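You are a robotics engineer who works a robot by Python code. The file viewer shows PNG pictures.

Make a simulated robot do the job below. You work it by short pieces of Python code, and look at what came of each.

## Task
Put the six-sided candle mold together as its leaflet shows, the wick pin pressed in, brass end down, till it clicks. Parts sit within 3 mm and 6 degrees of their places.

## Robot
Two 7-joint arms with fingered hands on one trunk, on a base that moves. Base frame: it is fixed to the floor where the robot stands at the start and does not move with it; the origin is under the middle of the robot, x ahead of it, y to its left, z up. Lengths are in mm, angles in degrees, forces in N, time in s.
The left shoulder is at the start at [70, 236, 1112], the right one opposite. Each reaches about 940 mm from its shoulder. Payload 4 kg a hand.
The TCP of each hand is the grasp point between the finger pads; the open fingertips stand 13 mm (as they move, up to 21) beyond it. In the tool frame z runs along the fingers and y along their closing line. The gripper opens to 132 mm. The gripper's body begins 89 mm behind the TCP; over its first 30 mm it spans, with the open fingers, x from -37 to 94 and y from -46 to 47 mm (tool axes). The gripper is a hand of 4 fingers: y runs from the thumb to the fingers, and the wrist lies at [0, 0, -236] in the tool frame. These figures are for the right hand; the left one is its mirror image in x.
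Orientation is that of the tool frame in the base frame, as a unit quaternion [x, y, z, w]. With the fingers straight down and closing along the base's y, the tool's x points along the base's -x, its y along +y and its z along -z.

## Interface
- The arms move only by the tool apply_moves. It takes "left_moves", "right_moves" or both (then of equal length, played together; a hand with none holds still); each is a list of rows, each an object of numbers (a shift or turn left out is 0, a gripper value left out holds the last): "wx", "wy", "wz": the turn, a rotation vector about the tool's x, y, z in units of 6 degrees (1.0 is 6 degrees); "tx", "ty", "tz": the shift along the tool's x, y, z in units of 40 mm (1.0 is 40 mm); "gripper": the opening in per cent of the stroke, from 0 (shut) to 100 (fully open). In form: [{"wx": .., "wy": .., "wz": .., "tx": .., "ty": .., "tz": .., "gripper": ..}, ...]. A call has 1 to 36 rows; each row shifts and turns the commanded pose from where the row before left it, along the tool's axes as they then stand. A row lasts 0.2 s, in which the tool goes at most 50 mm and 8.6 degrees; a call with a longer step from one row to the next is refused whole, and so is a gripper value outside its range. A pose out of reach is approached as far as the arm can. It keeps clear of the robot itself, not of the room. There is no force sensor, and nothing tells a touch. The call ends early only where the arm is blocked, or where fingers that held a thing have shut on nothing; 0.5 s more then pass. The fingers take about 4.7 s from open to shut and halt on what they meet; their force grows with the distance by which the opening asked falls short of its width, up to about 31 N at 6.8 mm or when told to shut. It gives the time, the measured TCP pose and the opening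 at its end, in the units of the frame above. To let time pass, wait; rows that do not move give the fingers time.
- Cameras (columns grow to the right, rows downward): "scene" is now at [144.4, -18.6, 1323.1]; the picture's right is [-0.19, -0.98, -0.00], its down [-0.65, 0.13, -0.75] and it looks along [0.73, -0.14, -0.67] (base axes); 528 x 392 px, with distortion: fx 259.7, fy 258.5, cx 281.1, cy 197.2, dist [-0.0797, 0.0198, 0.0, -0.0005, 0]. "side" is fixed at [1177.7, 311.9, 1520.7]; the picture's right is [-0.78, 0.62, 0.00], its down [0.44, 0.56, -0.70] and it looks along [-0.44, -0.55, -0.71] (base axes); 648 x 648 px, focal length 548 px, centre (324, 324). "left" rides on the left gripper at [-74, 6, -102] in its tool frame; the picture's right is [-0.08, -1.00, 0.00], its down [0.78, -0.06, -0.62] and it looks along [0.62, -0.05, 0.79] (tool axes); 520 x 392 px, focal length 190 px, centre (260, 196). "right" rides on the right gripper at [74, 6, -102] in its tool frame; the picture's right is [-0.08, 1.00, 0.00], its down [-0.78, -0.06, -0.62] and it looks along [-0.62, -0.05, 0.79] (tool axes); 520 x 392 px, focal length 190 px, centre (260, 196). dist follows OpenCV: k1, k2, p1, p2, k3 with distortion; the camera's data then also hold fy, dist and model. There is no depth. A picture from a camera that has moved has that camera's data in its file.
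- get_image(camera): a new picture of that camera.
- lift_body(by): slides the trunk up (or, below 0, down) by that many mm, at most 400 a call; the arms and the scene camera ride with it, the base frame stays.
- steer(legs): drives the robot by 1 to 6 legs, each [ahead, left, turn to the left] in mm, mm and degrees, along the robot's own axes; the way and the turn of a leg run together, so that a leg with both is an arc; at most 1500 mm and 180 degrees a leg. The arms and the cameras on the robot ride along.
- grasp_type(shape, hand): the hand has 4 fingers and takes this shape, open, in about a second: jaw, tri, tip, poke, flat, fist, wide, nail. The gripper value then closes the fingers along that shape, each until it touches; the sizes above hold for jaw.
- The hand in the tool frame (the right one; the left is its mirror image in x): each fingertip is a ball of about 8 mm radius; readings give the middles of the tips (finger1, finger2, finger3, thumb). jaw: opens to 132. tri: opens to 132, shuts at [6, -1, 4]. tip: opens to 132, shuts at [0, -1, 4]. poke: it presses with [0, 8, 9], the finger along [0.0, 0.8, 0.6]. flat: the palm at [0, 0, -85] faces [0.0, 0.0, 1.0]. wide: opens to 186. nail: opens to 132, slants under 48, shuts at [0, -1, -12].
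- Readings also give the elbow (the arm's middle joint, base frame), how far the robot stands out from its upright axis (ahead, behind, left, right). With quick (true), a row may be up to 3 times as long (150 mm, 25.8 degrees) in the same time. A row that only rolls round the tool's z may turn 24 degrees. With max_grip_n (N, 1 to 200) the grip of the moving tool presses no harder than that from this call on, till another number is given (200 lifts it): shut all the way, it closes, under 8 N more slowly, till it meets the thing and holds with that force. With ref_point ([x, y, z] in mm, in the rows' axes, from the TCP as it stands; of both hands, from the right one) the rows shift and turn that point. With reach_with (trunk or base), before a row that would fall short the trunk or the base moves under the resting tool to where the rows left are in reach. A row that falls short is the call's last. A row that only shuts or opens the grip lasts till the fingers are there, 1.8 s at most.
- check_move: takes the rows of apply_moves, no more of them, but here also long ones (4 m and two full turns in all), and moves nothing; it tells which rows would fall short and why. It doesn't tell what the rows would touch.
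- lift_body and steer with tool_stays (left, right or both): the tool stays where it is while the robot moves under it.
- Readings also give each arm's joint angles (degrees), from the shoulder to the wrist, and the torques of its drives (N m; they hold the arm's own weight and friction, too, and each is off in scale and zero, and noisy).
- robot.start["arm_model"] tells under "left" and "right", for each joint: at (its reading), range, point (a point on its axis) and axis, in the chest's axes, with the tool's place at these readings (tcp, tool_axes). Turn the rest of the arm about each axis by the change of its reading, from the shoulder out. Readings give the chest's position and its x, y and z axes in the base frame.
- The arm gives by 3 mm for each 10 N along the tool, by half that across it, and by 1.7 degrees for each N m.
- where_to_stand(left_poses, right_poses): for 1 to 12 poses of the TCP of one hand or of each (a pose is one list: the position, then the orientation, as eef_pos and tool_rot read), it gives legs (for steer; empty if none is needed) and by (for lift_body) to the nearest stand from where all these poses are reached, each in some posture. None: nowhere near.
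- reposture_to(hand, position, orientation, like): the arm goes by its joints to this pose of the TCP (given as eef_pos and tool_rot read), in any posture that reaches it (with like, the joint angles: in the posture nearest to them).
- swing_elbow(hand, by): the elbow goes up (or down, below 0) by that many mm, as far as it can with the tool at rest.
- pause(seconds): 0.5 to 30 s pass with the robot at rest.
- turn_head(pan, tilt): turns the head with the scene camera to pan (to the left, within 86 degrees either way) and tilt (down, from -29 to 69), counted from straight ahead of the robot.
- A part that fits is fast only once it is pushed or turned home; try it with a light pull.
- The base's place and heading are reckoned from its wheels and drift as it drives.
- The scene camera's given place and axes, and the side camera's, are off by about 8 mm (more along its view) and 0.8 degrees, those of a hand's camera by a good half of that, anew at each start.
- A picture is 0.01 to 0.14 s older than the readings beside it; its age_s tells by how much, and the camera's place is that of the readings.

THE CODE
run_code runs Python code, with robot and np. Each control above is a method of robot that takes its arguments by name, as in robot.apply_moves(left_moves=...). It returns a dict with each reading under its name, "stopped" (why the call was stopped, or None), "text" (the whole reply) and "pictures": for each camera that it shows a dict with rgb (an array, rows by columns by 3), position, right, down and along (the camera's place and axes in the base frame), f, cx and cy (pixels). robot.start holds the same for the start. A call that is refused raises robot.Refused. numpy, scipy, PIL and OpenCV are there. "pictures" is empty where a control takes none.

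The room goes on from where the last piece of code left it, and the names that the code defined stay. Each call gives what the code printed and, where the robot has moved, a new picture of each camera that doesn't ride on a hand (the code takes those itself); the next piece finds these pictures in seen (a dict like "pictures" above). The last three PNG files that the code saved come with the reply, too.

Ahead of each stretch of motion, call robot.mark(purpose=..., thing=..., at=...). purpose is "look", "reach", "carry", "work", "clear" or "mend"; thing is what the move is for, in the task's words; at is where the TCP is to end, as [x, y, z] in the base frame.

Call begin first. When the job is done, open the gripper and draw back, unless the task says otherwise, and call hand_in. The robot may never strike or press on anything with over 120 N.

Request:
begin()

```text
The code runs in /workdir/runs/start0.
time_s: 0.0
left_eef_pos: [484.3, 28.0, 1030.9]
left_tool_rot: [0.0, 1.0, 0.0, 0.0]
left_finger_gap: 131.9
left_shape: jaw
left_fingertips: [[-23.3, 74.0, 5.1], [-0.4, 74.2, 4.9], [22.6, 74.0, 4.9], [-0.2, -76.6, 3.7]]
left_joint angles: [131.1, 13.2, -103.6, 94.8, -83.7, 39.3, -101.0]
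left_joint torques: [19.19, 2.8, 6.57, -6.68, -0.24, -0.1, -0.23]
left_elbow: [338.0, 284.5, 1331.0]
right_eef_pos: [440.7, -280.1, 998.5]
right_tool_rot: [0.0, 1.0, 0.0, -0.001]
right_finger_gap: 131.9
right_shape: jaw
right_fingertips: [[22.7, 73.8, 5.4], [0.1, 73.0, 5.3], [-22.9, 73.8, 5.2], [-0.1, -74.4, 3.8]]
right_joint angles: [145.6, 48.7, -124.1, 118.7, -83.8, 34.8, 61.0]
right_joint torques: [15.07, -5.36, 7.26, -5.14, 0.02, -0.04, -0.01]
right_elbow: [223.0, -481.5, 1306.8]
trunk travel left (down, up): [-591.0, 349.0]
robot x, y, heading: [0.5, -0.0, 0.3]
stands out: [585.0, 288.0, 350.0, 560.0]
chest position: [2.5, -0.7, 1112.3]
chest axes: [[1.0, 0.0, -0.0032], [0.0, 1.0, 0.001], [0.0032, -0.001, 1.0]]
head pan, tilt: [-10.8, 41.6]
at 0 s; pictures: scene, side
```

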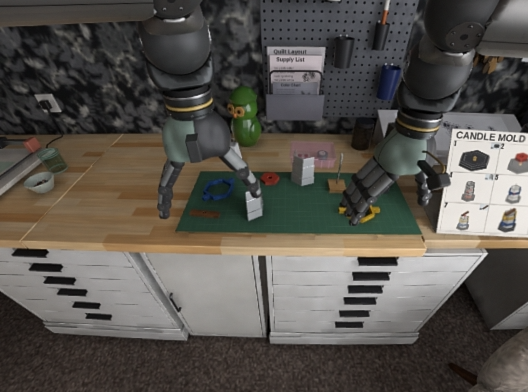

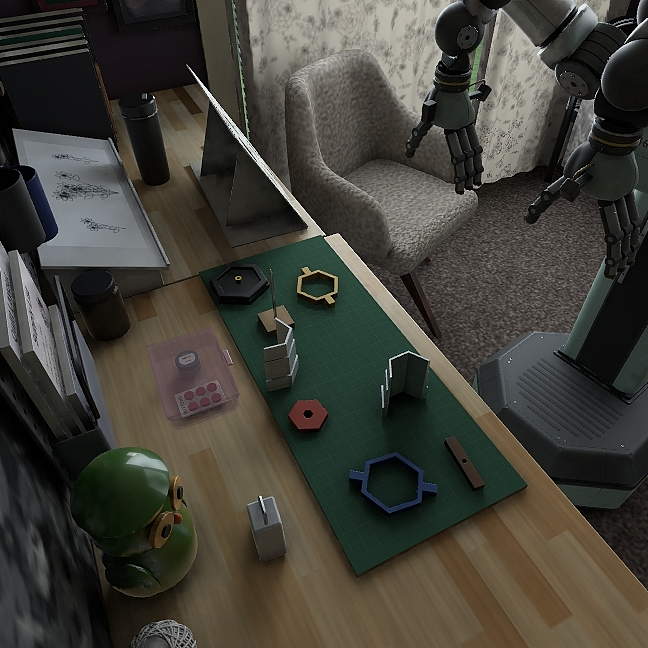

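```python
from PIL import Image
import cv2
print(robot.start.keys())
for k,v in robot.start['pictures'].items():
    print(k,{a:b for a,b in v.items() if a!='rgb'})
def save(rgb,name,box=None,s=3):
    im=Image.fromarray(rgb)
    if box: im=im.crop(box)
    im=im.resize((int(im.width*s),int(im.height*s)),Image.BICUBIC)
    im.save(name)
P0=robot.start['pictures']
r=robot.get_image(camera='right'); print(r.keys())
R0=r['pictures']['right']
L0=robot.get_image(camera='left')['pictures']['left']
save(R0['rgb'],'r.png',s=2);save(L0['rgb'],'l.png',s=2)
save(P0['scene']['rgb'],'s.png',(400,110,528,250),7)
print(robot.start['arm_model'])
```

```text
dict_keys(['stopped', 'text', 'time_s', 'left_eef_pos', 'left_tool_rot', 'left_finger_gap', 'left_shape', 'left_fingertips', 'left_joint angles', 'left_joint torques', 'left_elbow', 'right_eef_pos', 'right_tool_rot', 'right_finger_gap', 'right_shape', 'right_fingertips', 'right_joint angles', 'right_joint torques', 'right_elbow', 'trunk travel left (down, up)', 'robot x, y, heading', 'stands out', 'chest position', 'chest axes', 'head pan, tilt', 'pictures', 'arm_model'])
scene {'position': array([ 144.4,  -18.6, 1323.1]), 'right': array([-1.878e-01, -9.822e-01, -4.000e-04]), 'down': array([-0.6543,  0.1254, -0.7458]), 'along': array([ 0.7326, -0.1398, -0.6662]), 'f': 259.7, 'cx': 281.1, 'cy': 197.2, 'fy': 258.5, 'dist': array([-0.0797,  0.0198,  0.    , -0.0005,  0.    ]), 'model': 'radial', 'age_s': 0.023}
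right {'position': array([ 365.4, -273.9, 1099.1]), 'right': array([7.76e-02, 9.97e-01, 7.00e-04]), 'down': array([ 0.7857, -0.0616,  0.6155]), 'along': array([ 0.6138, -0.0473, -0.7881]), 'f': 189.7, 'cx': 260.0, 'cy': 196.0, 'age_s': 0.035}
left {'position': array([ 559.8,   34. , 1132.7]), 'right': array([ 7.76e-02, -9.97e-01, -2.00e-04]), 'down': array([-0.784 , -0.0612,  0.6177]), 'along': array([-0.6159, -0.0477, -0.7864]), 'f': 189.7, 'cx': 260.0, 'cy': 196.0, 'age_s': 0.027}
side {'position': array([1177.7,  311.9, 1520.7]), 'right': array([-0.783 ,  0.6221,  0.    ]), 'down': array([ 0.444 ,  0.5589, -0.7004]), 'along': array([-0.4357, -0.5484, -0.7138]), 'f': 547.9, 'cx': 324.0, 'cy': 324.0, 'age_s': 0.065}
dict_keys(['stopped', 'text', 'taken', 'pictures'])
{'left': {'at': [131.06, 13.19, -103.57, 94.77, -83.68, 39.34, -101.03], 'range': [[-66.0, 170.0], [-23.0, 147.0], [-147.0, 147.0], [2.0, 144.0], [-84.0, 84.0], [-115.0, 115.0], [-172.0, 172.0]], 'point': [[66.4, 163.4, 0.3], [66.4, 236.6, 0.3], [142.7, 260.5, 67.1], [330.8, 286.4, 222.2], [427.2, 21.5, 219.1], [476.3, 31.0, 158.6], [476.6, 30.9, 103.6]], 'axis': [[0.0, -1.0, 0.001], [-0.6592, 0.0008, 0.7519], [-0.7321, -0.2288, -0.6416], [0.6006, 0.2276, -0.7665], [-0.7563, -0.1494, -0.637], [-0.1918, 0.9814, -0.0024], [-0.0043, 0.0016, 1.0]], 'slides': [False, False, False, False, False, False, False], 'tcp': [477.3, 30.6, -77.7], 'tool_axes': [[-1.0, -0.0004, -0.0043], [-0.0004, 1.0, -0.0016], [0.0043, -0.0016, -1.0]]}, 'right': {'at': [145.63, 48.73, -124.14, 118.66, -83.76, 34.79, 61.05], 'range': [[-66.0, 170.0], [-23.0, 147.0], [-147.0, 147.0], [2.0, 144.0], [-84.0, 84.0], [-115.0, 115.0], [-172.0, 172.0]], 'point': [[66.4, -161.1, 0.7], [66.4, -234.4, 0.7], [105.0, -312.6, 57.7], [220.7, -478.1, 196.8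], [393.4, -255.4, 190.2], [432.9, -277.2, 126.0], [433.2, -277.3, 71.0]], 'axis': [[0.0, -1.0, 0.001], [0.8272, -0.0006, -0.5619], [0.3706, -0.7511, 0.5464], [-0.4477, 0.371, 0.8136], [0.7155, -0.3971, 0.5748], [0.4845, 0.8748, 0.0012], [0.0051, -0.0014, -1.0]], 'slides': [False, False, False, False, False, False, False], 'tcp': [434.1, -277.5, -110.3], 'tool_axes': [[-1.0, 0.0005, -0.0051], [0.0005, 1.0, -0.0014], [0.0051, -0.0014, -1.0]]}}
at 0 s; pictures: r.png, l.png, s.png
```

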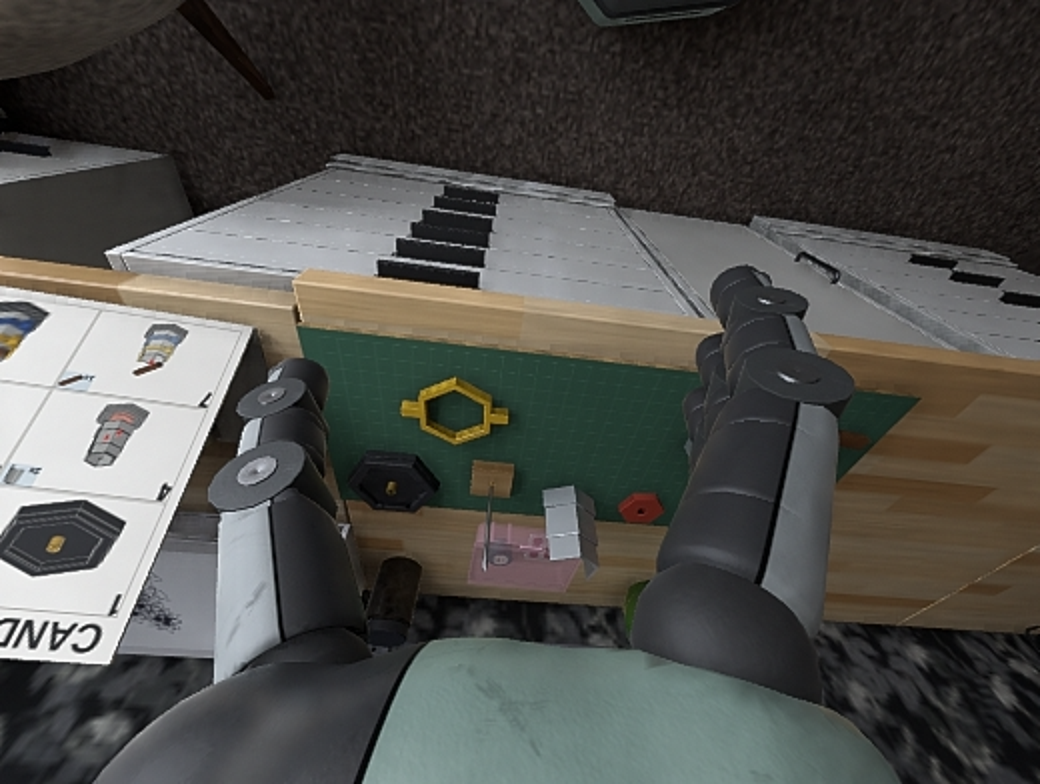

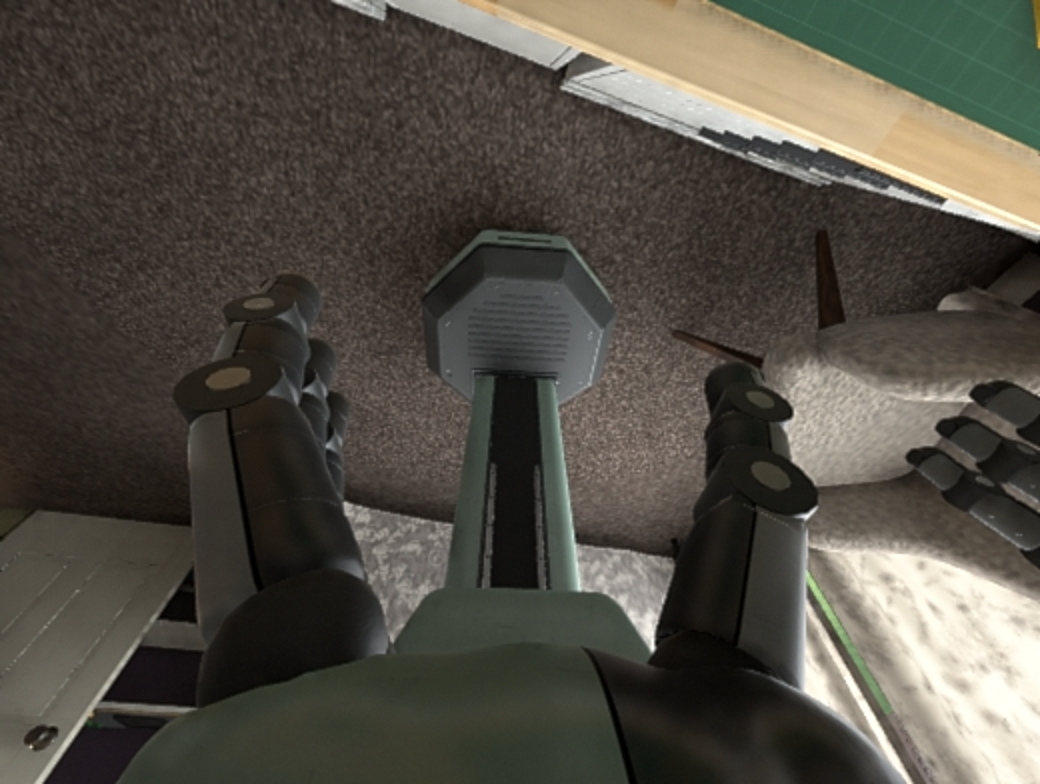

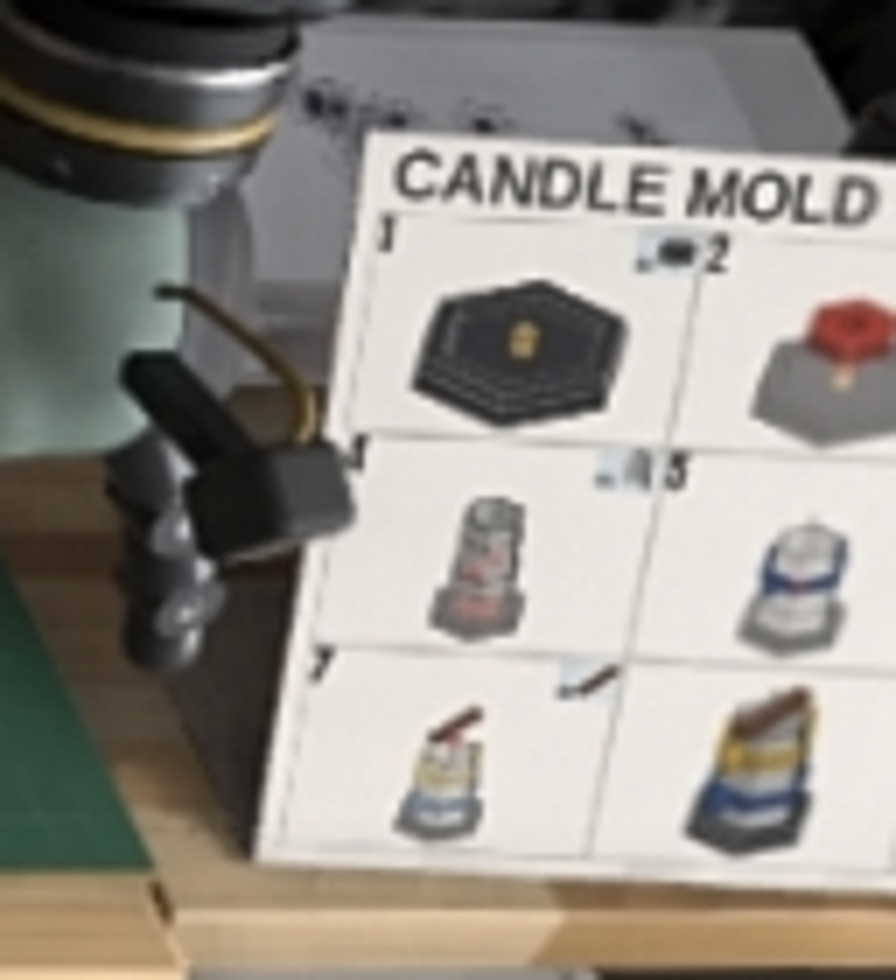

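```python
robot.mark(purpose="look",thing="leaflet",at=[440.7,-280.1,998.5])
r=robot.turn_head(pan=-42,tilt=36)
S1=robot.get_image(camera='scene')['pictures']['scene']
print({a:b for a,b in S1.items() if a!='rgb'})
save(S1['rgb'],'s.png',None,2)
save(P0['side']['rgb'],'a.png',(190,230,380,440),5)
save(P0['side']['rgb'],'b.png',(330,330,520,540),5)
```

```text
{'position': array([ 125.6,  -65.6, 1332.2]), 'right': array([-0.6687, -0.7436,  0.0014]), 'down': array([-0.4398,  0.394 , -0.807 ]), 'along': array([ 0.5995, -0.5402, -0.5905]), 'f': 259.7, 'cx': 281.1, 'cy': 197.2, 'fy': 258.5, 'dist': array([-0.0797,  0.0198,  0.    , -0.0005,  0.    ]), 'model': 'radial', 'age_s': 0.043}
at 1 s; pictures: scene, side, s.png, a.png, b.png
```

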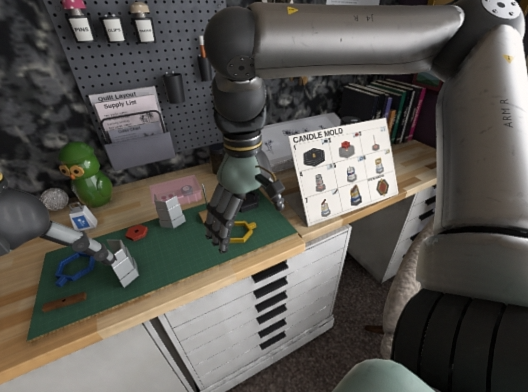

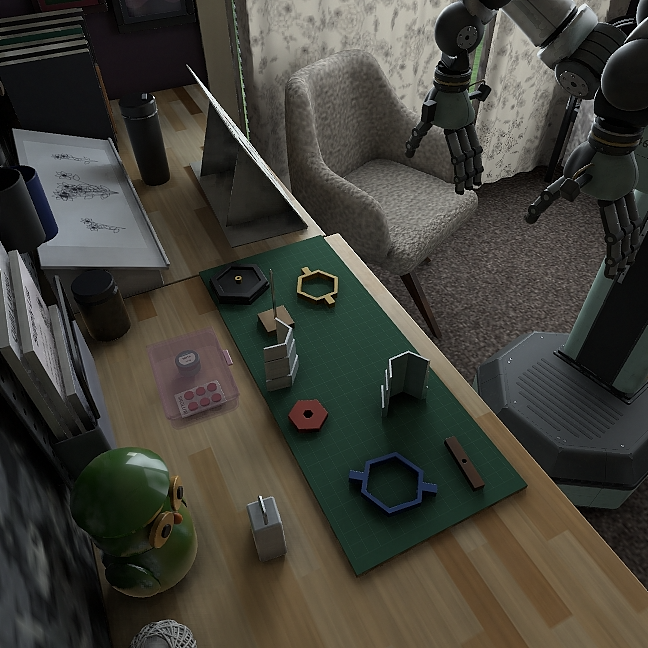

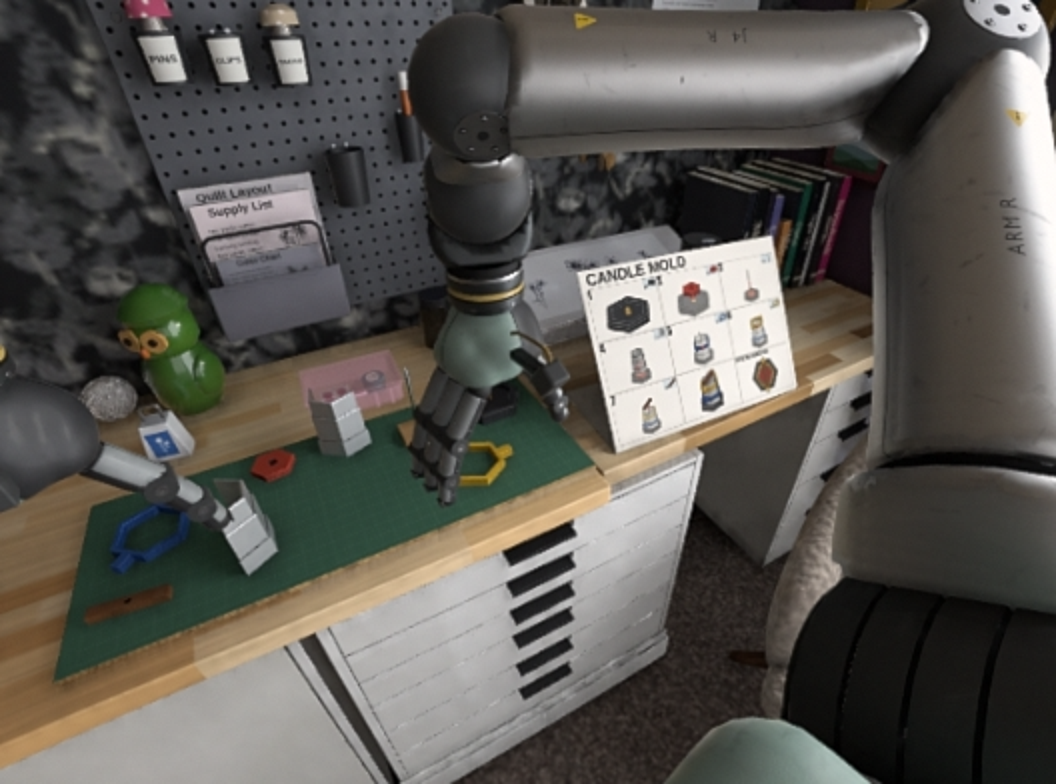

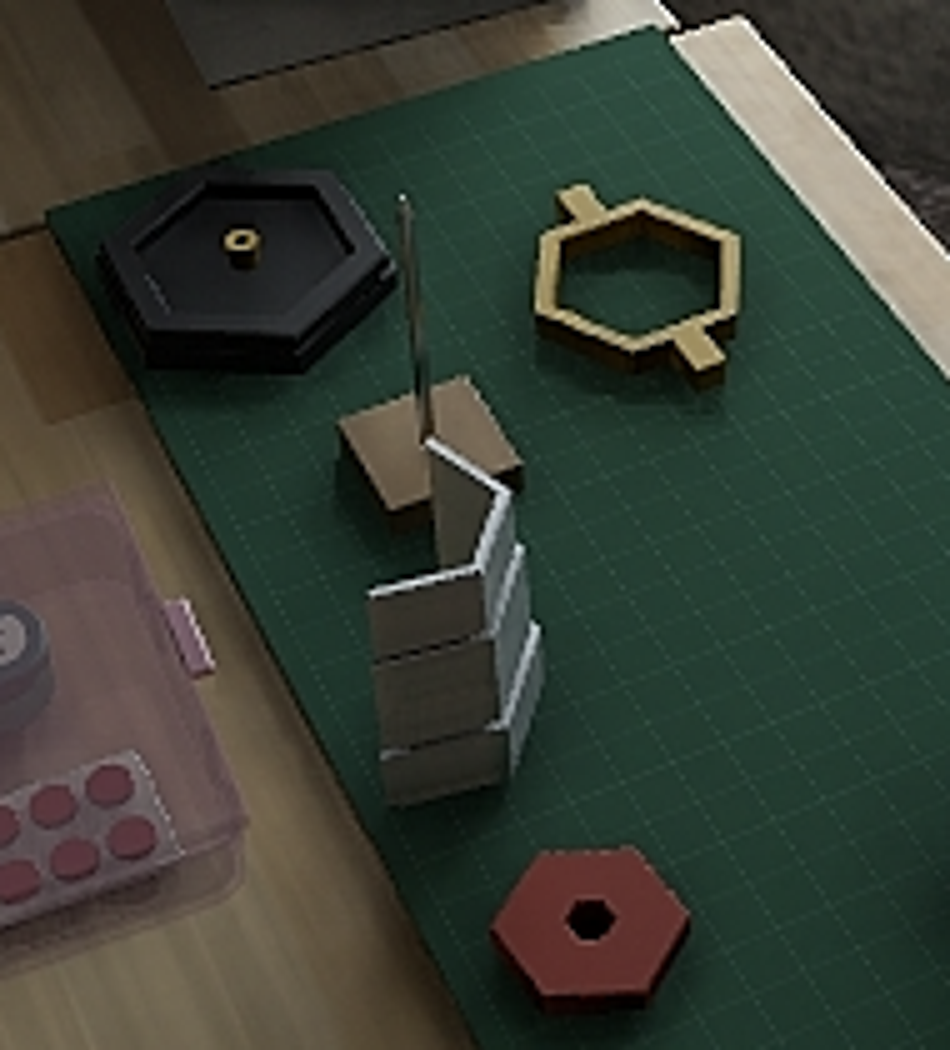

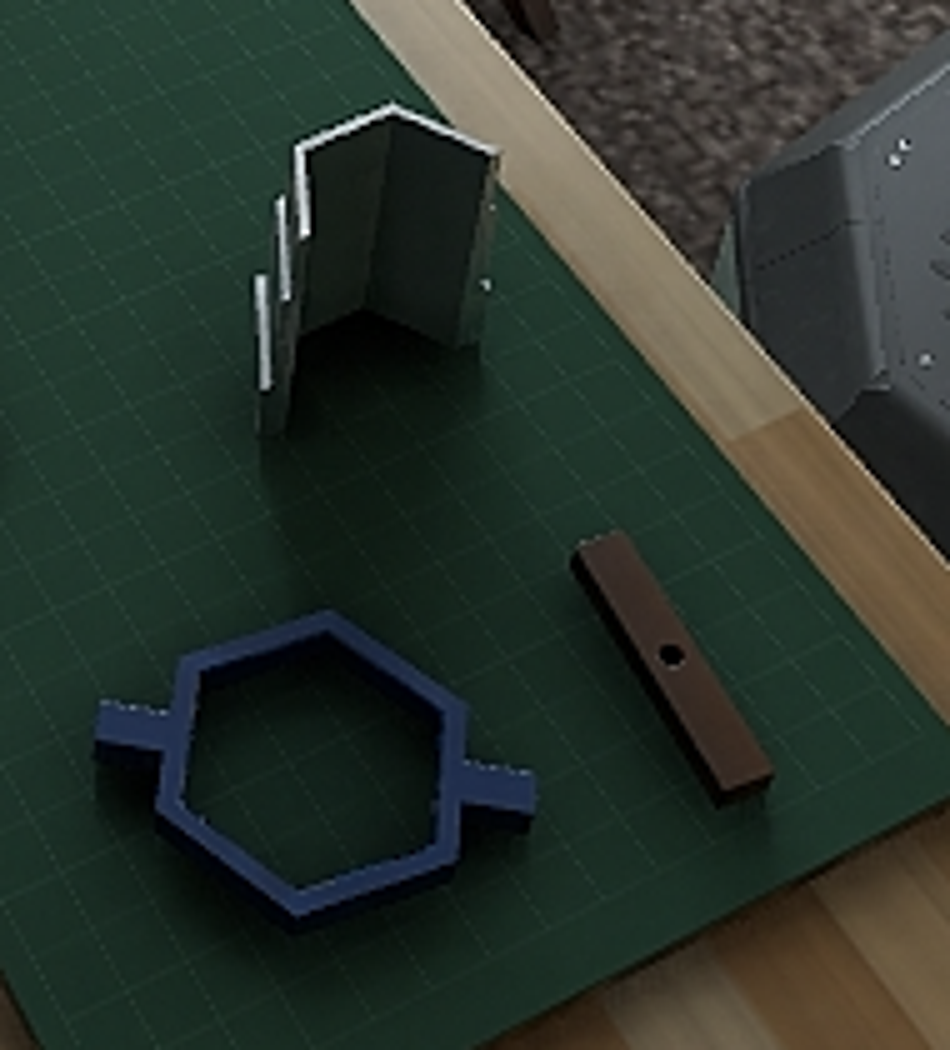

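```python
def shot(cam,n=4):
    ps=[robot.get_image(camera=cam)['pictures'][cam] for i in range(n)]
    p=dict(ps[0]); p['rgb']=np.clip(np.mean([q['rgb'].astype(float) for q in ps],0)+.5,0,255).astype(np.uint8)
    return p
a=robot.get_image(camera='scene')['pictures']['scene']['rgb'];b=robot.get_image(camera='scene')['pictures']['scene']['rgb']
print(np.abs(a.astype(int)-b).mean())
S1=shot('scene',6)
save(S1['rgb'],'s.png',(282,112,405,232),8)
R0=shot('right',6)
save(R0['rgb'][::-1,::-1],'r.png',(380,40,520,260),5)
save(R0['rgb'][::-1,::-1],'r2.png',(170,80,370,230),5)
```

```text
0.8275790429808287
at 1 s; pictures: s.png, r.png, r2.png
```

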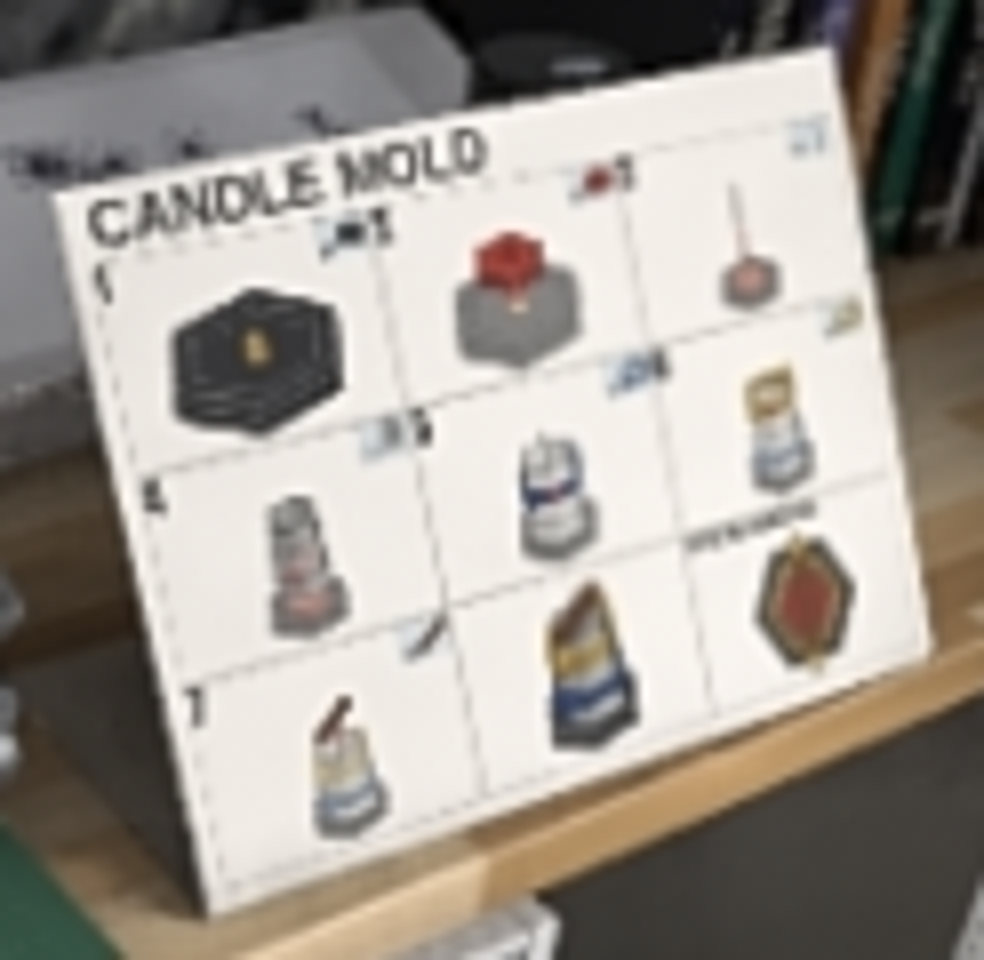

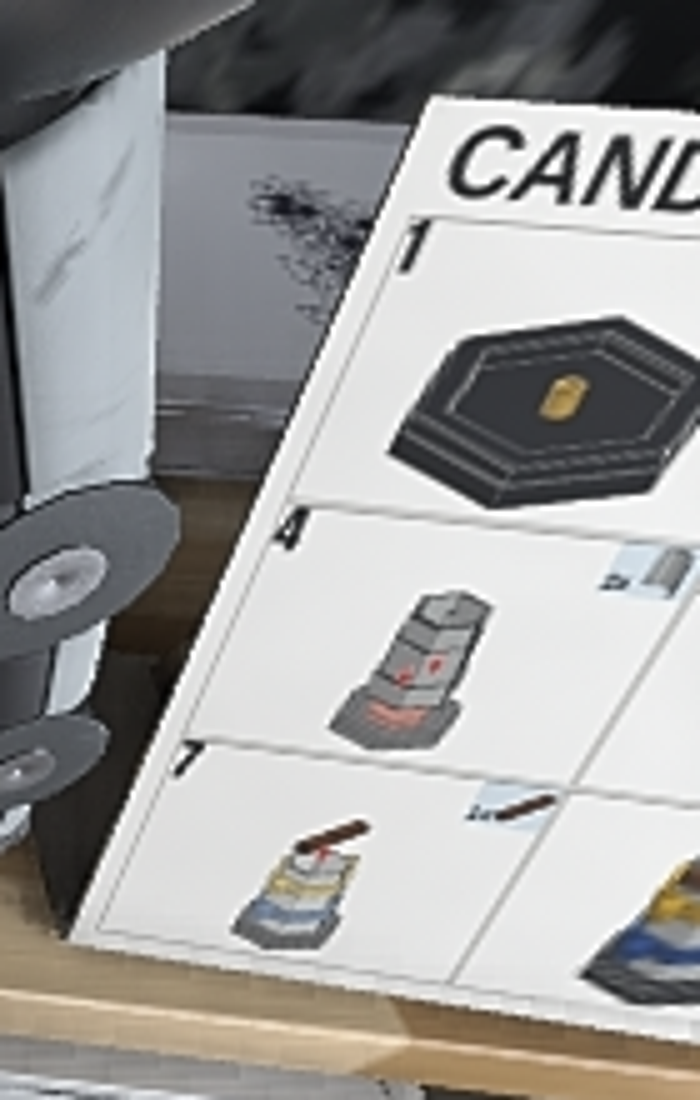

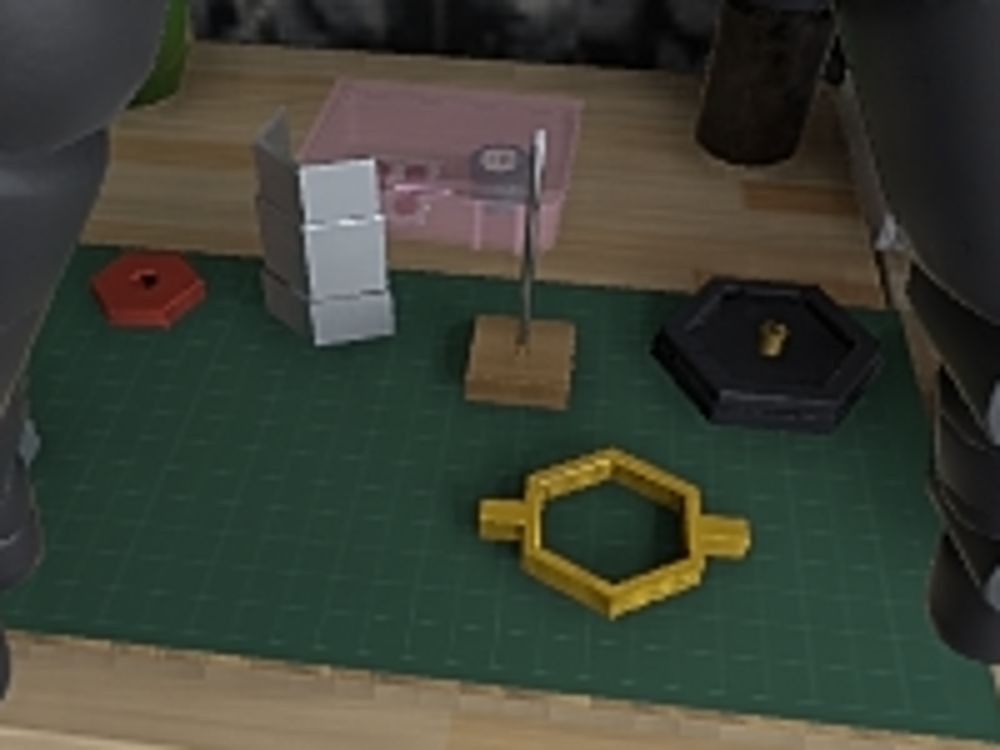

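```python
from scipy.spatial.transform import Rotation as Rot
from scipy.optimize import least_squares
np.set_printoptions(precision=2,suppress=True,linewidth=160)
def camR(p):
    M=np.array([p['right'],p['down'],p['along']],float)
    u,s,vt=np.linalg.svd(M); return u@vt
def proj(p,X):
    X=np.asarray(X,float); sh=X.shape
    c=(X.reshape(-1,3)-p['position'])@camR(p).T
    x=c[:,0]/c[:,2]; y=c[:,1]/c[:,2]
    if 'dist' in p:
        k1,k2,p1,p2,k3=p['dist']; r2=x*x+y*y; d=1+k1*r2+k2*r2**2+k3*r2**3
        x,y=x*d+2*p1*x*y+p2*(r2+2*x*x), y*d+p1*(r2+2*y*y)+2*p2*x*y
    return np.stack([p['f']*x+p['cx'],p.get('fy',p['f'])*y+p['cy']],1).reshape(sh[:-1]+(2,))
def ray(p,uv):
    x=(uv[0]-p['cx'])/p['f']; y=(uv[1]-p['cy'])/p.get('fy',p['f'])
    if 'dist' in p:
        x,y=cv2.undistortPoints(np.array([[[x,y]]],float),np.eye(3),np.array(p['dist'],float))[0,0]
    d=camR(p).T@np.array([x,y,1.]); return d/np.linalg.norm(d)
def onz(p,uv,z):
    d=ray(p,uv); return p['position']+d*(z-p['position'][2])/d[2]
def tri(*obs):
    A=np.zeros((3,3));b=np.zeros(3)
    for p,uv in obs:
        d=ray(p,uv);M=np.eye(3)-np.outer(d,d);A+=M;b+=M@p['position']
    X=np.linalg.solve(A,b)
    return X,[np.round(proj(p,X)-uv,1) for p,uv in obs]
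D0=shot('side',6); S0=P0['scene']
A=lambda x,y:(190+x/5,230+y/5)
B=lambda x,y:(330+x/5,330+y/5)
Q=lambda x,y:(520-(170+x/5),392-(80+y/5))
H=lambda x,y:(x/2,y/2)
print('socket',tri((D0,A(241,240)),(R0,Q(776,328))))
print('pin top',tri((D0,A(403,197)),(R0,Q(541,131)),(S1,H(407,368))))
print('pin foot',tri((D0,A(427,440)),(R0,Q(524,347))))
print('red',tri((D0,A(590,919)),(R0,Q(148,279)),(S1,H(273,462))))
print('yellow tab',tri((D0,A(710,365)),(R0,Q(480,511))))
print('mat corner FR',tri((D0,A(657,27)),(R0,H(298,327)),(S1,H(595,466))))
print('mat corner FL',tri((D0,(527,487)),(R0,H(920,398)),(S1,H(55,680))))
print('mat corner BL',tri((D0,(358,575)),(S1,H(92,507))))
print('bar',tri((D0,B(672,654)),(S1,H(128,602))))
```

```text
socket (array([ 777.37, -482.23,  773.22]), [array([-0.7, -1. ]), array([ 0.8, -0.6])])
pin top (array([ 783.23, -340.89,  889.31]), [array([-0.9, -0. ]), array([2.7, 1.1]), array([2. , 0.3])])
pin foot (array([ 780.97, -343.91,  765.77]), [array([-1.2, -1.1]), array([ 0.9, -0.8])])
red (array([ 869.92, -123.11,  764.02]), [array([-1.8,  0.4]), array([2.9, 0.4]), array([ 2.4, -0.1])])
yellow tab (array([ 665.89, -309.24,  762.93]), [array([-0.9, -0.7]), array([ 0.7, -0.6])])
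mat corner FR (array([ 533.8 , -508.56,  753.48]), [array([-0.1, -0.2]), array([2.3, 0.2]), array([ 1.1, -0.5])])
mat corner FL (array([685.45, 186.26, 751.14]), [array([-0.8,  1.6]), array([4. , 0.7]), array([ 3.7, -0.6])])
mat corner BL (array([969.55, 127.54, 757.04]), [array([1.9, 1.4]), array([ 1. , -0.7])])
bar (array([732.11, 104.08, 768.79]), [array([2. , 1.1]), array([ 1.3, -1.1])])
at 1 s; pictures: none, as the robot has not moved
```

```python
def rect(p,z,c,half,res=0.25,ang=0):
    # top view: up = +x, left=+y
    n=int(2*half/res); j,i=np.meshgrid(np.arange(n),np.arange(n))
    X=np.stack([c[0]+half-(i+.5)*res,c[1]+half-(j+.5)*res,np.full(i.shape,z)],-1)
    uv=proj(p,X).astype(np.float32)-0.5
    return cv2.remap(p['rgb'],uv[...,0],uv[...,1],cv2.INTER_CUBIC)
def gam(a,g=0.6): return (255*(a/255.)**g).astype(np.uint8)
def poly(p,pts,z,name):
    X=np.array([onz(p,q,z) for q in pts]); c=X.mean(0)
    print(name,'c',c,'r',np.linalg.norm(X-c,axis=1),'ang',np.degrees(np.arctan2(*(X-c)[:,[1,0]].T)))
    return X
poly(D0,[A(*q) for q in [(491,930),(536,851),(633,846),(690,914),(647,992),(545,997)]],763,'red')
poly(D0,[A(*q) for q in [(542,232),(643,197),(741,233),(738,313),(633,352),(534,313)]],763,'yel out')
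poly(D0,[A(*q) for q in [(558,241),(643,212),(722,241),(720,306),(634,337),(553,305)]],763,'yel in')
poly(D0,[A(*q) for q in [(556,191),(585,183),(725,360),(696,371)]],763,'yel tabs')
poly(D0,[B(*q) for q in [(181,660),(329,610),(467,709),(457,859),(295,916),(155,805)]],763,'blue out')
poly(D0,[B(*q) for q in [(200,675),(326,631),(444,716),(435,845),(299,893),(180,797)]],763,'blue in')
poly(D0,[B(*q) for q in [(100,702),(95,738),(533,812),(535,772)]],763,'blue tabs')
poly(D0,[B(*q) for q in [(575,545),(622,531),(773,774),(723,792)]],763,'bar')
poly(D0,[A(*q) for q in [(130,254),(208,181),(318,184),(357,250),(286,317),(168,313)]],771,'base in')
for q in [(370,595),(478,570),(507,491),(427,439)]: print('shA',onz(D0,A(*q),843))
for q in [(389,806),(507,783)]: print('shA0',onz(D0,A(*q),753))
for q in [(301,236),(296,147),(392,103),(499,150)]: print('shB',onz(D0,B(*q),843))
for q in [(288,431),(368,308),(459,346),(480,342),(262,434)]: print('shB0',onz(D0,B(*q),753))
print(tri((D0,A(479,572)),(R0,Q(301,167))),tri((D0,A(510,490)),(R0,Q(374,159))))
Image.fromarray(gam(rect(D0,753,(750,-180),420,0.8))).save('a.png')
```

```text
red c [ 867.02 -121.85  763.  ] r [33.19 34.41 33.73 33.37 33.98 33.23] ang [ -31.91  -94.72 -152.87  146.08   85.66   26.29]
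yel out c [ 653.55 -368.89  763.  ] r [48.46 48.69 49.89 48.2  48.75 49.66] ang [ -70.42 -130.24  171.6   109.88   49.34   -7.84]
yel in c [ 653.91 -368.57  763.  ] r [39.68 39.23 40.58 39.53 39.34 40.28] ang [ -69.23 -130.89  171.55  110.22   49.4    -8.81]
yel tabs c [ 654.1 -368.5  763. ] r [64.22 63.2  63.6  63.81] ang [ -94.6  -106.72   85.44   73.37]
blue out c [841.09  55.25 763.  ] r [50.44 51.33 50.93 51.22 51.4  51.22] ang [ -79.   -138.87  159.74  101.53   40.5   -20.49]
blue in c [841.2   55.39 763.  ] r [42.92 43.84 43.28 43.72 44.01 43.14] ang [ -78.75 -138.5   160.03  101.11   40.94  -20.87]
blue tabs c [840.88  54.99 763.  ] r [66.46 66.17 66.31 66.4 ] ang [-54.15 -43.52 125.44 136.85]
bar c [730.57  99.48 763.  ] r [46.57 46.05 46.35 46.33] ang [ -98.09 -119.01   82.2    60.81]
base in c [ 778.4 -475.3  771. ] r [47.47 48.6  49.8  46.79 47.23 47.99] ang [ -34.41 -103.48 -160.87  140.52   78.33   17.46]
shA [ 878.09 -225.18  843.  ]
shA [ 843.5  -212.02  843.  ]
shA [ 814.23 -235.71  843.  ]
shA [ 821.25 -273.65  843.  ]
shA0 [ 888.82 -210.    753.  ]
shA0 [ 850.46 -192.49  753.  ]
shB [755.38 -51.27 843.  ]
shB [731.12 -79.39 843.  ]
shB [693.07 -73.65 843.  ]
shB [680.25 -37.33 843.  ]
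shB0 [760.58 -40.84 753.  ]
shB0 [703.13 -61.35 753.  ]
shB0 [690.   -29.94 753.  ]
shB0 [683.08 -26.62 753.  ]
shB0 [768.27 -45.4  753.  ]
(array([ 841.78, -225.67,  837.36]), [array([-3.9, -3.3]), array([ 2.5, -2.2])]) (array([ 815.41, -255.56,  847.13]), [array([-8. , -7.6]), array([ 5.9, -5.1])])
at 1 s; pictures: a.png
```

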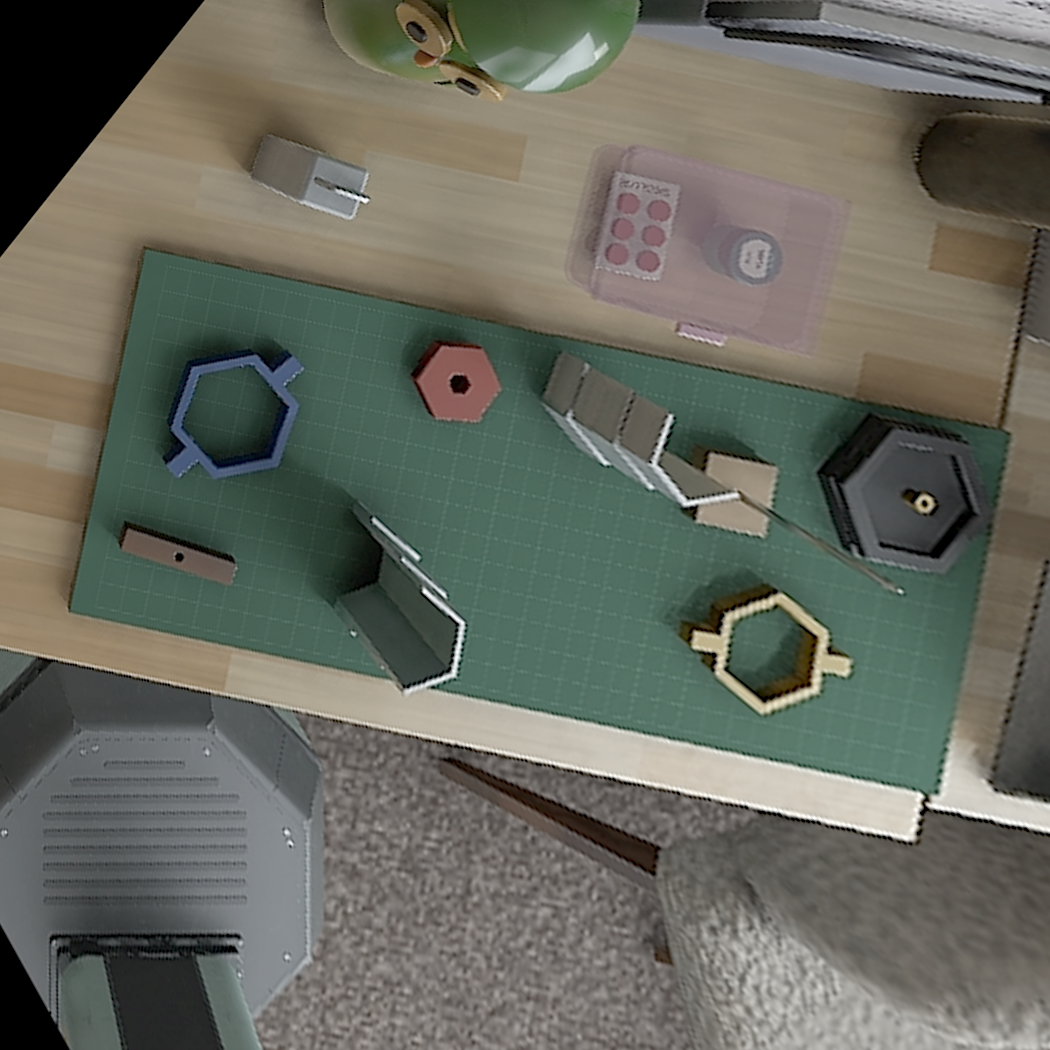

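```python
AM=robot.start['arm_model']
def fk(hand,q):
    m=AM[hand]; R=np.eye(3); t=np.zeros(3); pts=[]
    for i in range(7):
        p=np.array(m['point'][i]); a=np.array(m['axis'][i]); a=a/np.linalg.norm(a)
        pts.append(R@p+t)
        Ri=Rot.from_rotvec(a*np.radians(q[i]-m['at'][i])).as_matrix()
        t=t+R@(p-Ri@p); R=R@Ri
    return R@np.array(m['tcp'])+t, R@np.array(m['tool_axes']).T, np.array(pts)
RD=Rot.from_quat([0,1,0,0])
def ori(psi,tx=0,ty=0): return Rot.from_euler('z',psi,degrees=True)*RD*Rot.from_rotvec(np.radians([tx,ty,0]))
def ik(hand,pos,rot,stand,q0=None):
    x,y,h,z=stand; Rc=Rot.from_euler('z',h,degrees=True)
    p=Rc.inv().apply(np.array(pos)-[x,y,z]); Rt=(Rc.inv()*rot).as_matrix()
    rg=np.array(AM[hand]['range']); q0=np.array(AM[hand]['at']) if q0 is None else np.array(q0)
    q0=np.clip(q0,rg[:,0]+1.1,rg[:,1]-1.1)
    def f(q):
        t,R,_=fk(hand,q); return np.r_[t-p,300*Rot.from_matrix(R@Rt.T).as_rotvec(),0.01*(q-q0)]
    s=least_squares(f,q0,bounds=(rg[:,0]+1,rg[:,1]-1))
    return s.x,np.linalg.norm(s.fun[:6]),Rc.apply(fk(hand,s.x)[2][3])+[x,y,z]
U=np.array([np.cos(np.radians(-12)),np.sin(np.radians(-12)),0]);V=np.array([-U[1],U[0],0])
print('chair foot',onz(D0,(439,337),0),'seat',[onz(D0,q,440) for q in [(400,258),(440,235),(477,200)]])
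print('robot base',[onz(D0,q,200) for q in [(478,368),(535,331),(475,390),(560,495)]])
print('handle',tri((R0,H(380,262)),(S0,(402,257))), 'edge',onz(D0,(338,234),750)@U,onz(D0,(648,588),750)@U)
print('leaflet',tri((D0,(187,66)),(S1,H(772,236))),tri((D0,(250,152)),(S1,H(577,272))),tri((D0,(308,228)),(S1,H(616,454))))
T={'base':((778,-478,770),[-41,19,79,-101]),'basehi':((778,-478,990),[-41,19,79,-101]),'red':((867,-122,765),[-33,26]),'blue':((841,55,765),[-20,40]),'bar':((730,100,765),[70,-110]),'yel':((654,-369,765),[-71,49])}
for (u,v,z) in [(240,40,1112),(240,40,1180)]:
    c=u*U+v*V; st=(c[0],c[1],-12,z); print('stand',st)
    for k,(p,ps) in T.items():
        for s in ps:
            q,e,el=ik('right',p,ori(s),st); print('  ',k,s,q.round(0),round(e,1),el.round(0))
```

```text
chair foot [ -49.64 -530.39    0.  ] seat [array([ 151.31, -597.11,  440.  ]), array([ -35.52, -602.11,  440.  ]), array([-291.39, -663.48,  440.  ])]
robot base [array([ 114.13, -251.79,  200.  ]), array([-159.12, -239.38,  200.  ]), array([ 188.2 , -200.43,  200.  ]), array([279.11, 161.74, 200.  ])]
handle (array([ 475.34, -410.23,  751.95]), [array([0.1, 0.1]), array([0.1, 0. ])]) edge 588.6015004991257 582.5369364756572
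leaflet (array([ 569.81, -998.3 , 1004.12]), [array([-0.4, -1.5]), array([-0.4,  0.9])]) (array([ 668.18, -574.84, 1000.52]), [array([-3.5, -9.4]), array([-2.4,  5.7])]) (array([ 536.22, -556.06,  747.4 ]), [array([0.2, 0.3]), array([ 0.1, -0.3])])
stand (np.float64(243.07189180882375), np.float64(-10.772901766910017), -12, 1112)
   base -41 [ 108.   35. -134.   73.  -62.   24.   68.] 0.0 [ 506. -489. 1186.]
   base 19 [ 113.   31. -144.   76.  -53.   29.   14.] 0.0 [ 511. -475. 1208.]
   base 79 [ 113.   31. -146.   76.  -51.   29.  -45.] 0.0 [ 512. -473. 1212.]
   base -101 [ 104.   37. -125.   71.  -69.   19.  124.] 0.0 [ 503. -497. 1167.]
   basehi -41 [ 130.   27. -139.   67.  -80.   43.   56.] 0.0 [ 483. -446. 1299.]
   basehi 19 [ 133.   25. -146.   69.  -73.   47.    0.] 0.0 [ 479. -437. 1312.]
   basehi 79 [ 133.   25. -146.   69.  -73.   47.  -60.] 0.0 [ 479. -437. 1312.]
   basehi -101 [ 128.   28. -136.   65.  -83.   40.  115.] 0.0 [ 485. -450. 1292.]
   red -33 [ 101.  -11. -130.   50.  -62.   34.   87.] 0.0 [ 605. -237. 1157.]
   red 26 [ 105.  -12. -139.   56.  -50.   40.   38.] 0.0 [ 601. -231. 1178.]
   blue -20 [  92.  -22. -106.   43.  -76.   13.   75.] 31.7 [ 596. -164. 1118.]
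   blue 40 [  92.  -22. -106.   43.  -76.   13.   15.] 31.7 [ 596. -164. 1118.]
   bar 70 [ 89. -22. -96.  60. -83.   3.   0.] 9.6 [ 596. -163. 1106.]
   bar -110 [ 87. -22. -95.  54. -83.   2. 171.] 29.6 [ 595. -163. 1094.]
   yel -71 [ 112.   46. -128.  113.  -65.    6.  122.] 0.0 [ 453. -532. 1195.]
   yel 49 [ 119.   42. -138.  113.  -57.    9.    4.] 0.0 [ 459. -516. 1225.]
stand (np.float64(243.07189180882375), np.float64(-10.772901766910017), -12, 1180)
   base -41 [ 100.   33. -133.   69.  -57.   21.   68.] 0.0 [ 519. -484. 1213.]
   base 19 [ 104.   30. -145.   72.  -47.   26.   15.] 0.0 [ 527. -471. 1235.]
   base 79 [ 105.   29. -146.   72.  -46.   26.  -44.] 0.0 [ 528. -469. 1237.]
   base -101 [  96.   35. -124.   67.  -63.   16.  123.] 0.0 [ 514. -492. 1194.]
   basehi -41 [ 124.   32. -135.   72.  -75.   35.   62.] 0.0 [ 485. -471. 1334.]
   basehi 19 [ 128.   29. -146.   75.  -65.   41.    8.] 0.0 [ 483. -456. 1356.]
   basehi 79 [ 128.   29. -146.   75.  -65.   41.  -52.] 0.0 [ 483. -456. 1356.]
   basehi -101 [ 120.   34. -127.   70.  -81.   30.  119.] 0.0 [ 488. -480. 1317.]
   red -33 [  93.  -13. -134.   44.  -57.   33.   87.] 0.0 [ 607. -225. 1178.]
   red 26 [  97.  -14. -144.   50.  -46.   38.   39.] 0.0 [ 606. -221. 1197.]
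   blue -20 [  82.  -22. -101.   37.  -75.    1.   68.] 36.6 [ 592. -162. 1132.]
   blue 40 [  82.  -22. -101.   37.  -75.    1.    8.] 36.6 [ 592. -162. 1132.]
   bar 70 [ 77. -22. -92.  54. -83. -11.  -7.] 12.4 [ 588. -161. 1110.]
   bar -110 [ 76. -22. -91.  52. -83. -12. 171.] 13.8 [ 587. -161. 1106.]
   yel -71 [ 103.   44. -129.  108.  -59.    0.  120.] 0.0 [ 470. -528. 1223.]
   yel 49 [ 110.   39. -141.  109.  -50.    4.    3.] 0.0 [ 484. -509. 1257.]
at 1 s; pictures: none, as the robot has not moved
```

```python
T={'base':((778,-478,770),[-41,19,79]),'basehi':((778,-478,960),[-41,19,-101]),'red':((867,-122,765),[26]),'blue':((841,55,765),[-20,40]),'bar':((730,100,765),[70]),'yel':((654,-369,765),[49])}
for (u,v,h,z) in [(255,120,0,1150),(255,80,5,1150),(265,100,0,1112)]:
    c=u*U+v*V; st=(c[0],c[1],h,z); print('stand',np.array(st))
    for k,(p,ps) in T.items():
        for s in ps:
            q,e,el=ik('right',p,ori(s),st); print('  ',k,s,q.round(0),round(e,1),el.round(0))
poses=[list(p)+list(ori(ps[0]).as_quat()) for k,(p,ps) in T.items()]
print(robot.where_to_stand(right_poses=[[float(x) for x in p] for p in poses])['text'])
for q in [(330,160),(612,200)]: print('cab foot',onz(R0,H(*q),0)@U)
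for q in [(270,341),(413,343),(187,336)]: print('cab foot',onz(S0,q,0)@U)
print(tri((R0,H(377,262)),(S0,(399,265))),tri((R0,H(444,186)),(S0,(364,328))))
```

```text
stand [ 274.38   64.36    0.   1150.  ]
   base -41 [ 115.   61. -144.   80.  -61.   17.   59.] 0.0 [ 518. -466. 1205.]
   base 19 [ 116.   61. -146.   81.  -59.   17.   -0.] 0.0 [ 519. -464. 1209.]
   base 79 [ 116.   61. -146.   81.  -59.   17.  -60.] 0.0 [ 519. -464. 1209.]
   basehi -41 [ 139.   58. -146.   80.  -83.   25.   52.] 0.7 [ 490. -455. 1284.]
   basehi 19 [ 139.   58. -146.   80.  -83.   25.   -8.] 0.6 [ 491. -455. 1284.]
   basehi -101 [ 139.   58. -146.   80.  -83.   25.  112.] 0.7 [ 490. -455. 1284.]
   red 26 [ 106.   21. -134.   83.  -54.   19.   37.] 0.0 [ 666. -273. 1222.]
   blue -20 [  99.    3. -121.   75.  -62.   17.   94.] 0.0 [ 687. -159. 1192.]
   blue 40 [ 104.   -0. -130.   78.  -54.   22.   40.] 0.0 [ 682. -145. 1217.]
   bar 70 [ 107.   -2. -125.   97.  -53.   13.   28.] 0.0 [ 677. -132. 1237.]
   yel 49 [ 126.   77. -146.  118.  -68.   -3.  -13.] 0.0 [ 431. -505. 1185.]
stand [ 266.06   25.23    5.   1150.  ]
   base -41 [ 119.   68. -145.   88.  -63.   12.   63.] 0.0 [ 519. -505. 1201.]
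   base 19 [ 120.   68. -146.   88.  -63.   12.    3.] 0.0 [ 520. -504. 1202.]
   base 79 [ 120.   68. -146.   88.  -63.   12.  -57.] 0.0 [ 520. -504. 1202.]
   basehi -41 [ 142.   64. -146.   86.  -83.   21.   59.] 25.9 [ 502. -495. 1268.]
   basehi 19 [ 142.   64. -146.   86.  -83.   21.   -1.] 25.8 [ 502. -495. 1268.]
   basehi -101 [ 142.   64. -146.   86.  -83.   21.  119.] 25.9 [ 502. -495. 1268.]
   red 26 [ 106.   23. -133.   85.  -54.   18.   41.] 0.0 [ 682. -291. 1222.]
   blue -20 [  99.    4. -121.   74.  -63.   17.   97.] 0.0 [ 697. -167. 1190.]
   blue 40 [ 104.    1. -130.   76.  -54.   22.   43.] 0.0 [ 692. -154. 1214.]
   bar 70 [ 107.   -2. -125.   95.  -53.   14.   31.] 0.0 [ 685. -136. 1234.]
   yel 49 [ 128.   83. -146.  123.  -72.   -6.   -7.] 0.0 [ 447. -538. 1169.]
stand [ 280.     42.72    0.   1112.  ]
   base -41 [ 121.   63. -143.   86.  -66.   15.   61.] 0.0 [ 510. -492. 1183.]
   base 19 [ 123.   62. -146.   87.  -64.   16.    2.] 0.0 [ 511. -489. 1189.]
   base 79 [ 123.   62. -146.   87.  -64.   16.  -58.] 0.0 [ 511. -489. 1189.]
   basehi -41 [ 143.   57. -146.   84.  -83.   26.   57.] 20.5 [ 490. -473. 1261.]
   basehi 19 [ 143.   57. -146.   84.  -83.   26.   -3.] 20.4 [ 490. -473. 1261.]
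   basehi -101 [ 143.   57. -146.   84.  -83.   26.  117.] 20.5 [ 490. -473. 1261.]
   red 26 [ 110.   20. -131.   86.  -57.   21.   39.] 0.0 [ 668. -288. 1207.]
   blue -20 [ 103.    1. -119.   76.  -65.   20.   97.] 0.0 [ 688. -168. 1178.]
   blue 40 [ 108.   -2. -127.   78.  -56.   25.   42.] 0.0 [ 681. -156. 1202.]
   bar 70 [ 111.   -4. -122.   98.  -54.   17.   31.] 0.0 [ 673. -142. 1224.]
   yel 49 [ 133.   77. -146.  124.  -74.   -0.   -7.] 0.0 [ 434. -526. 1159.]
legs: [[225.0, 75.0, 0.0], [0.0, 0.0, 15.0]]
by: 0.0
cab foot 600.4082155930438
cab foot 596.2967979192186
cab foot 587.8691122153236
cab foot 580.6638238891757
cab foot 597.1323271372694
(array([ 504.78, -450.4 ,  658.17]), [array([0.2, 0.1]), array([0.2, 0.1])]) (array([ 504.71, -449.39,  176.84]), [array([-0.3, -0.3]), array([-0.3, -0.2])])
at 1 s; pictures: scene, side
```

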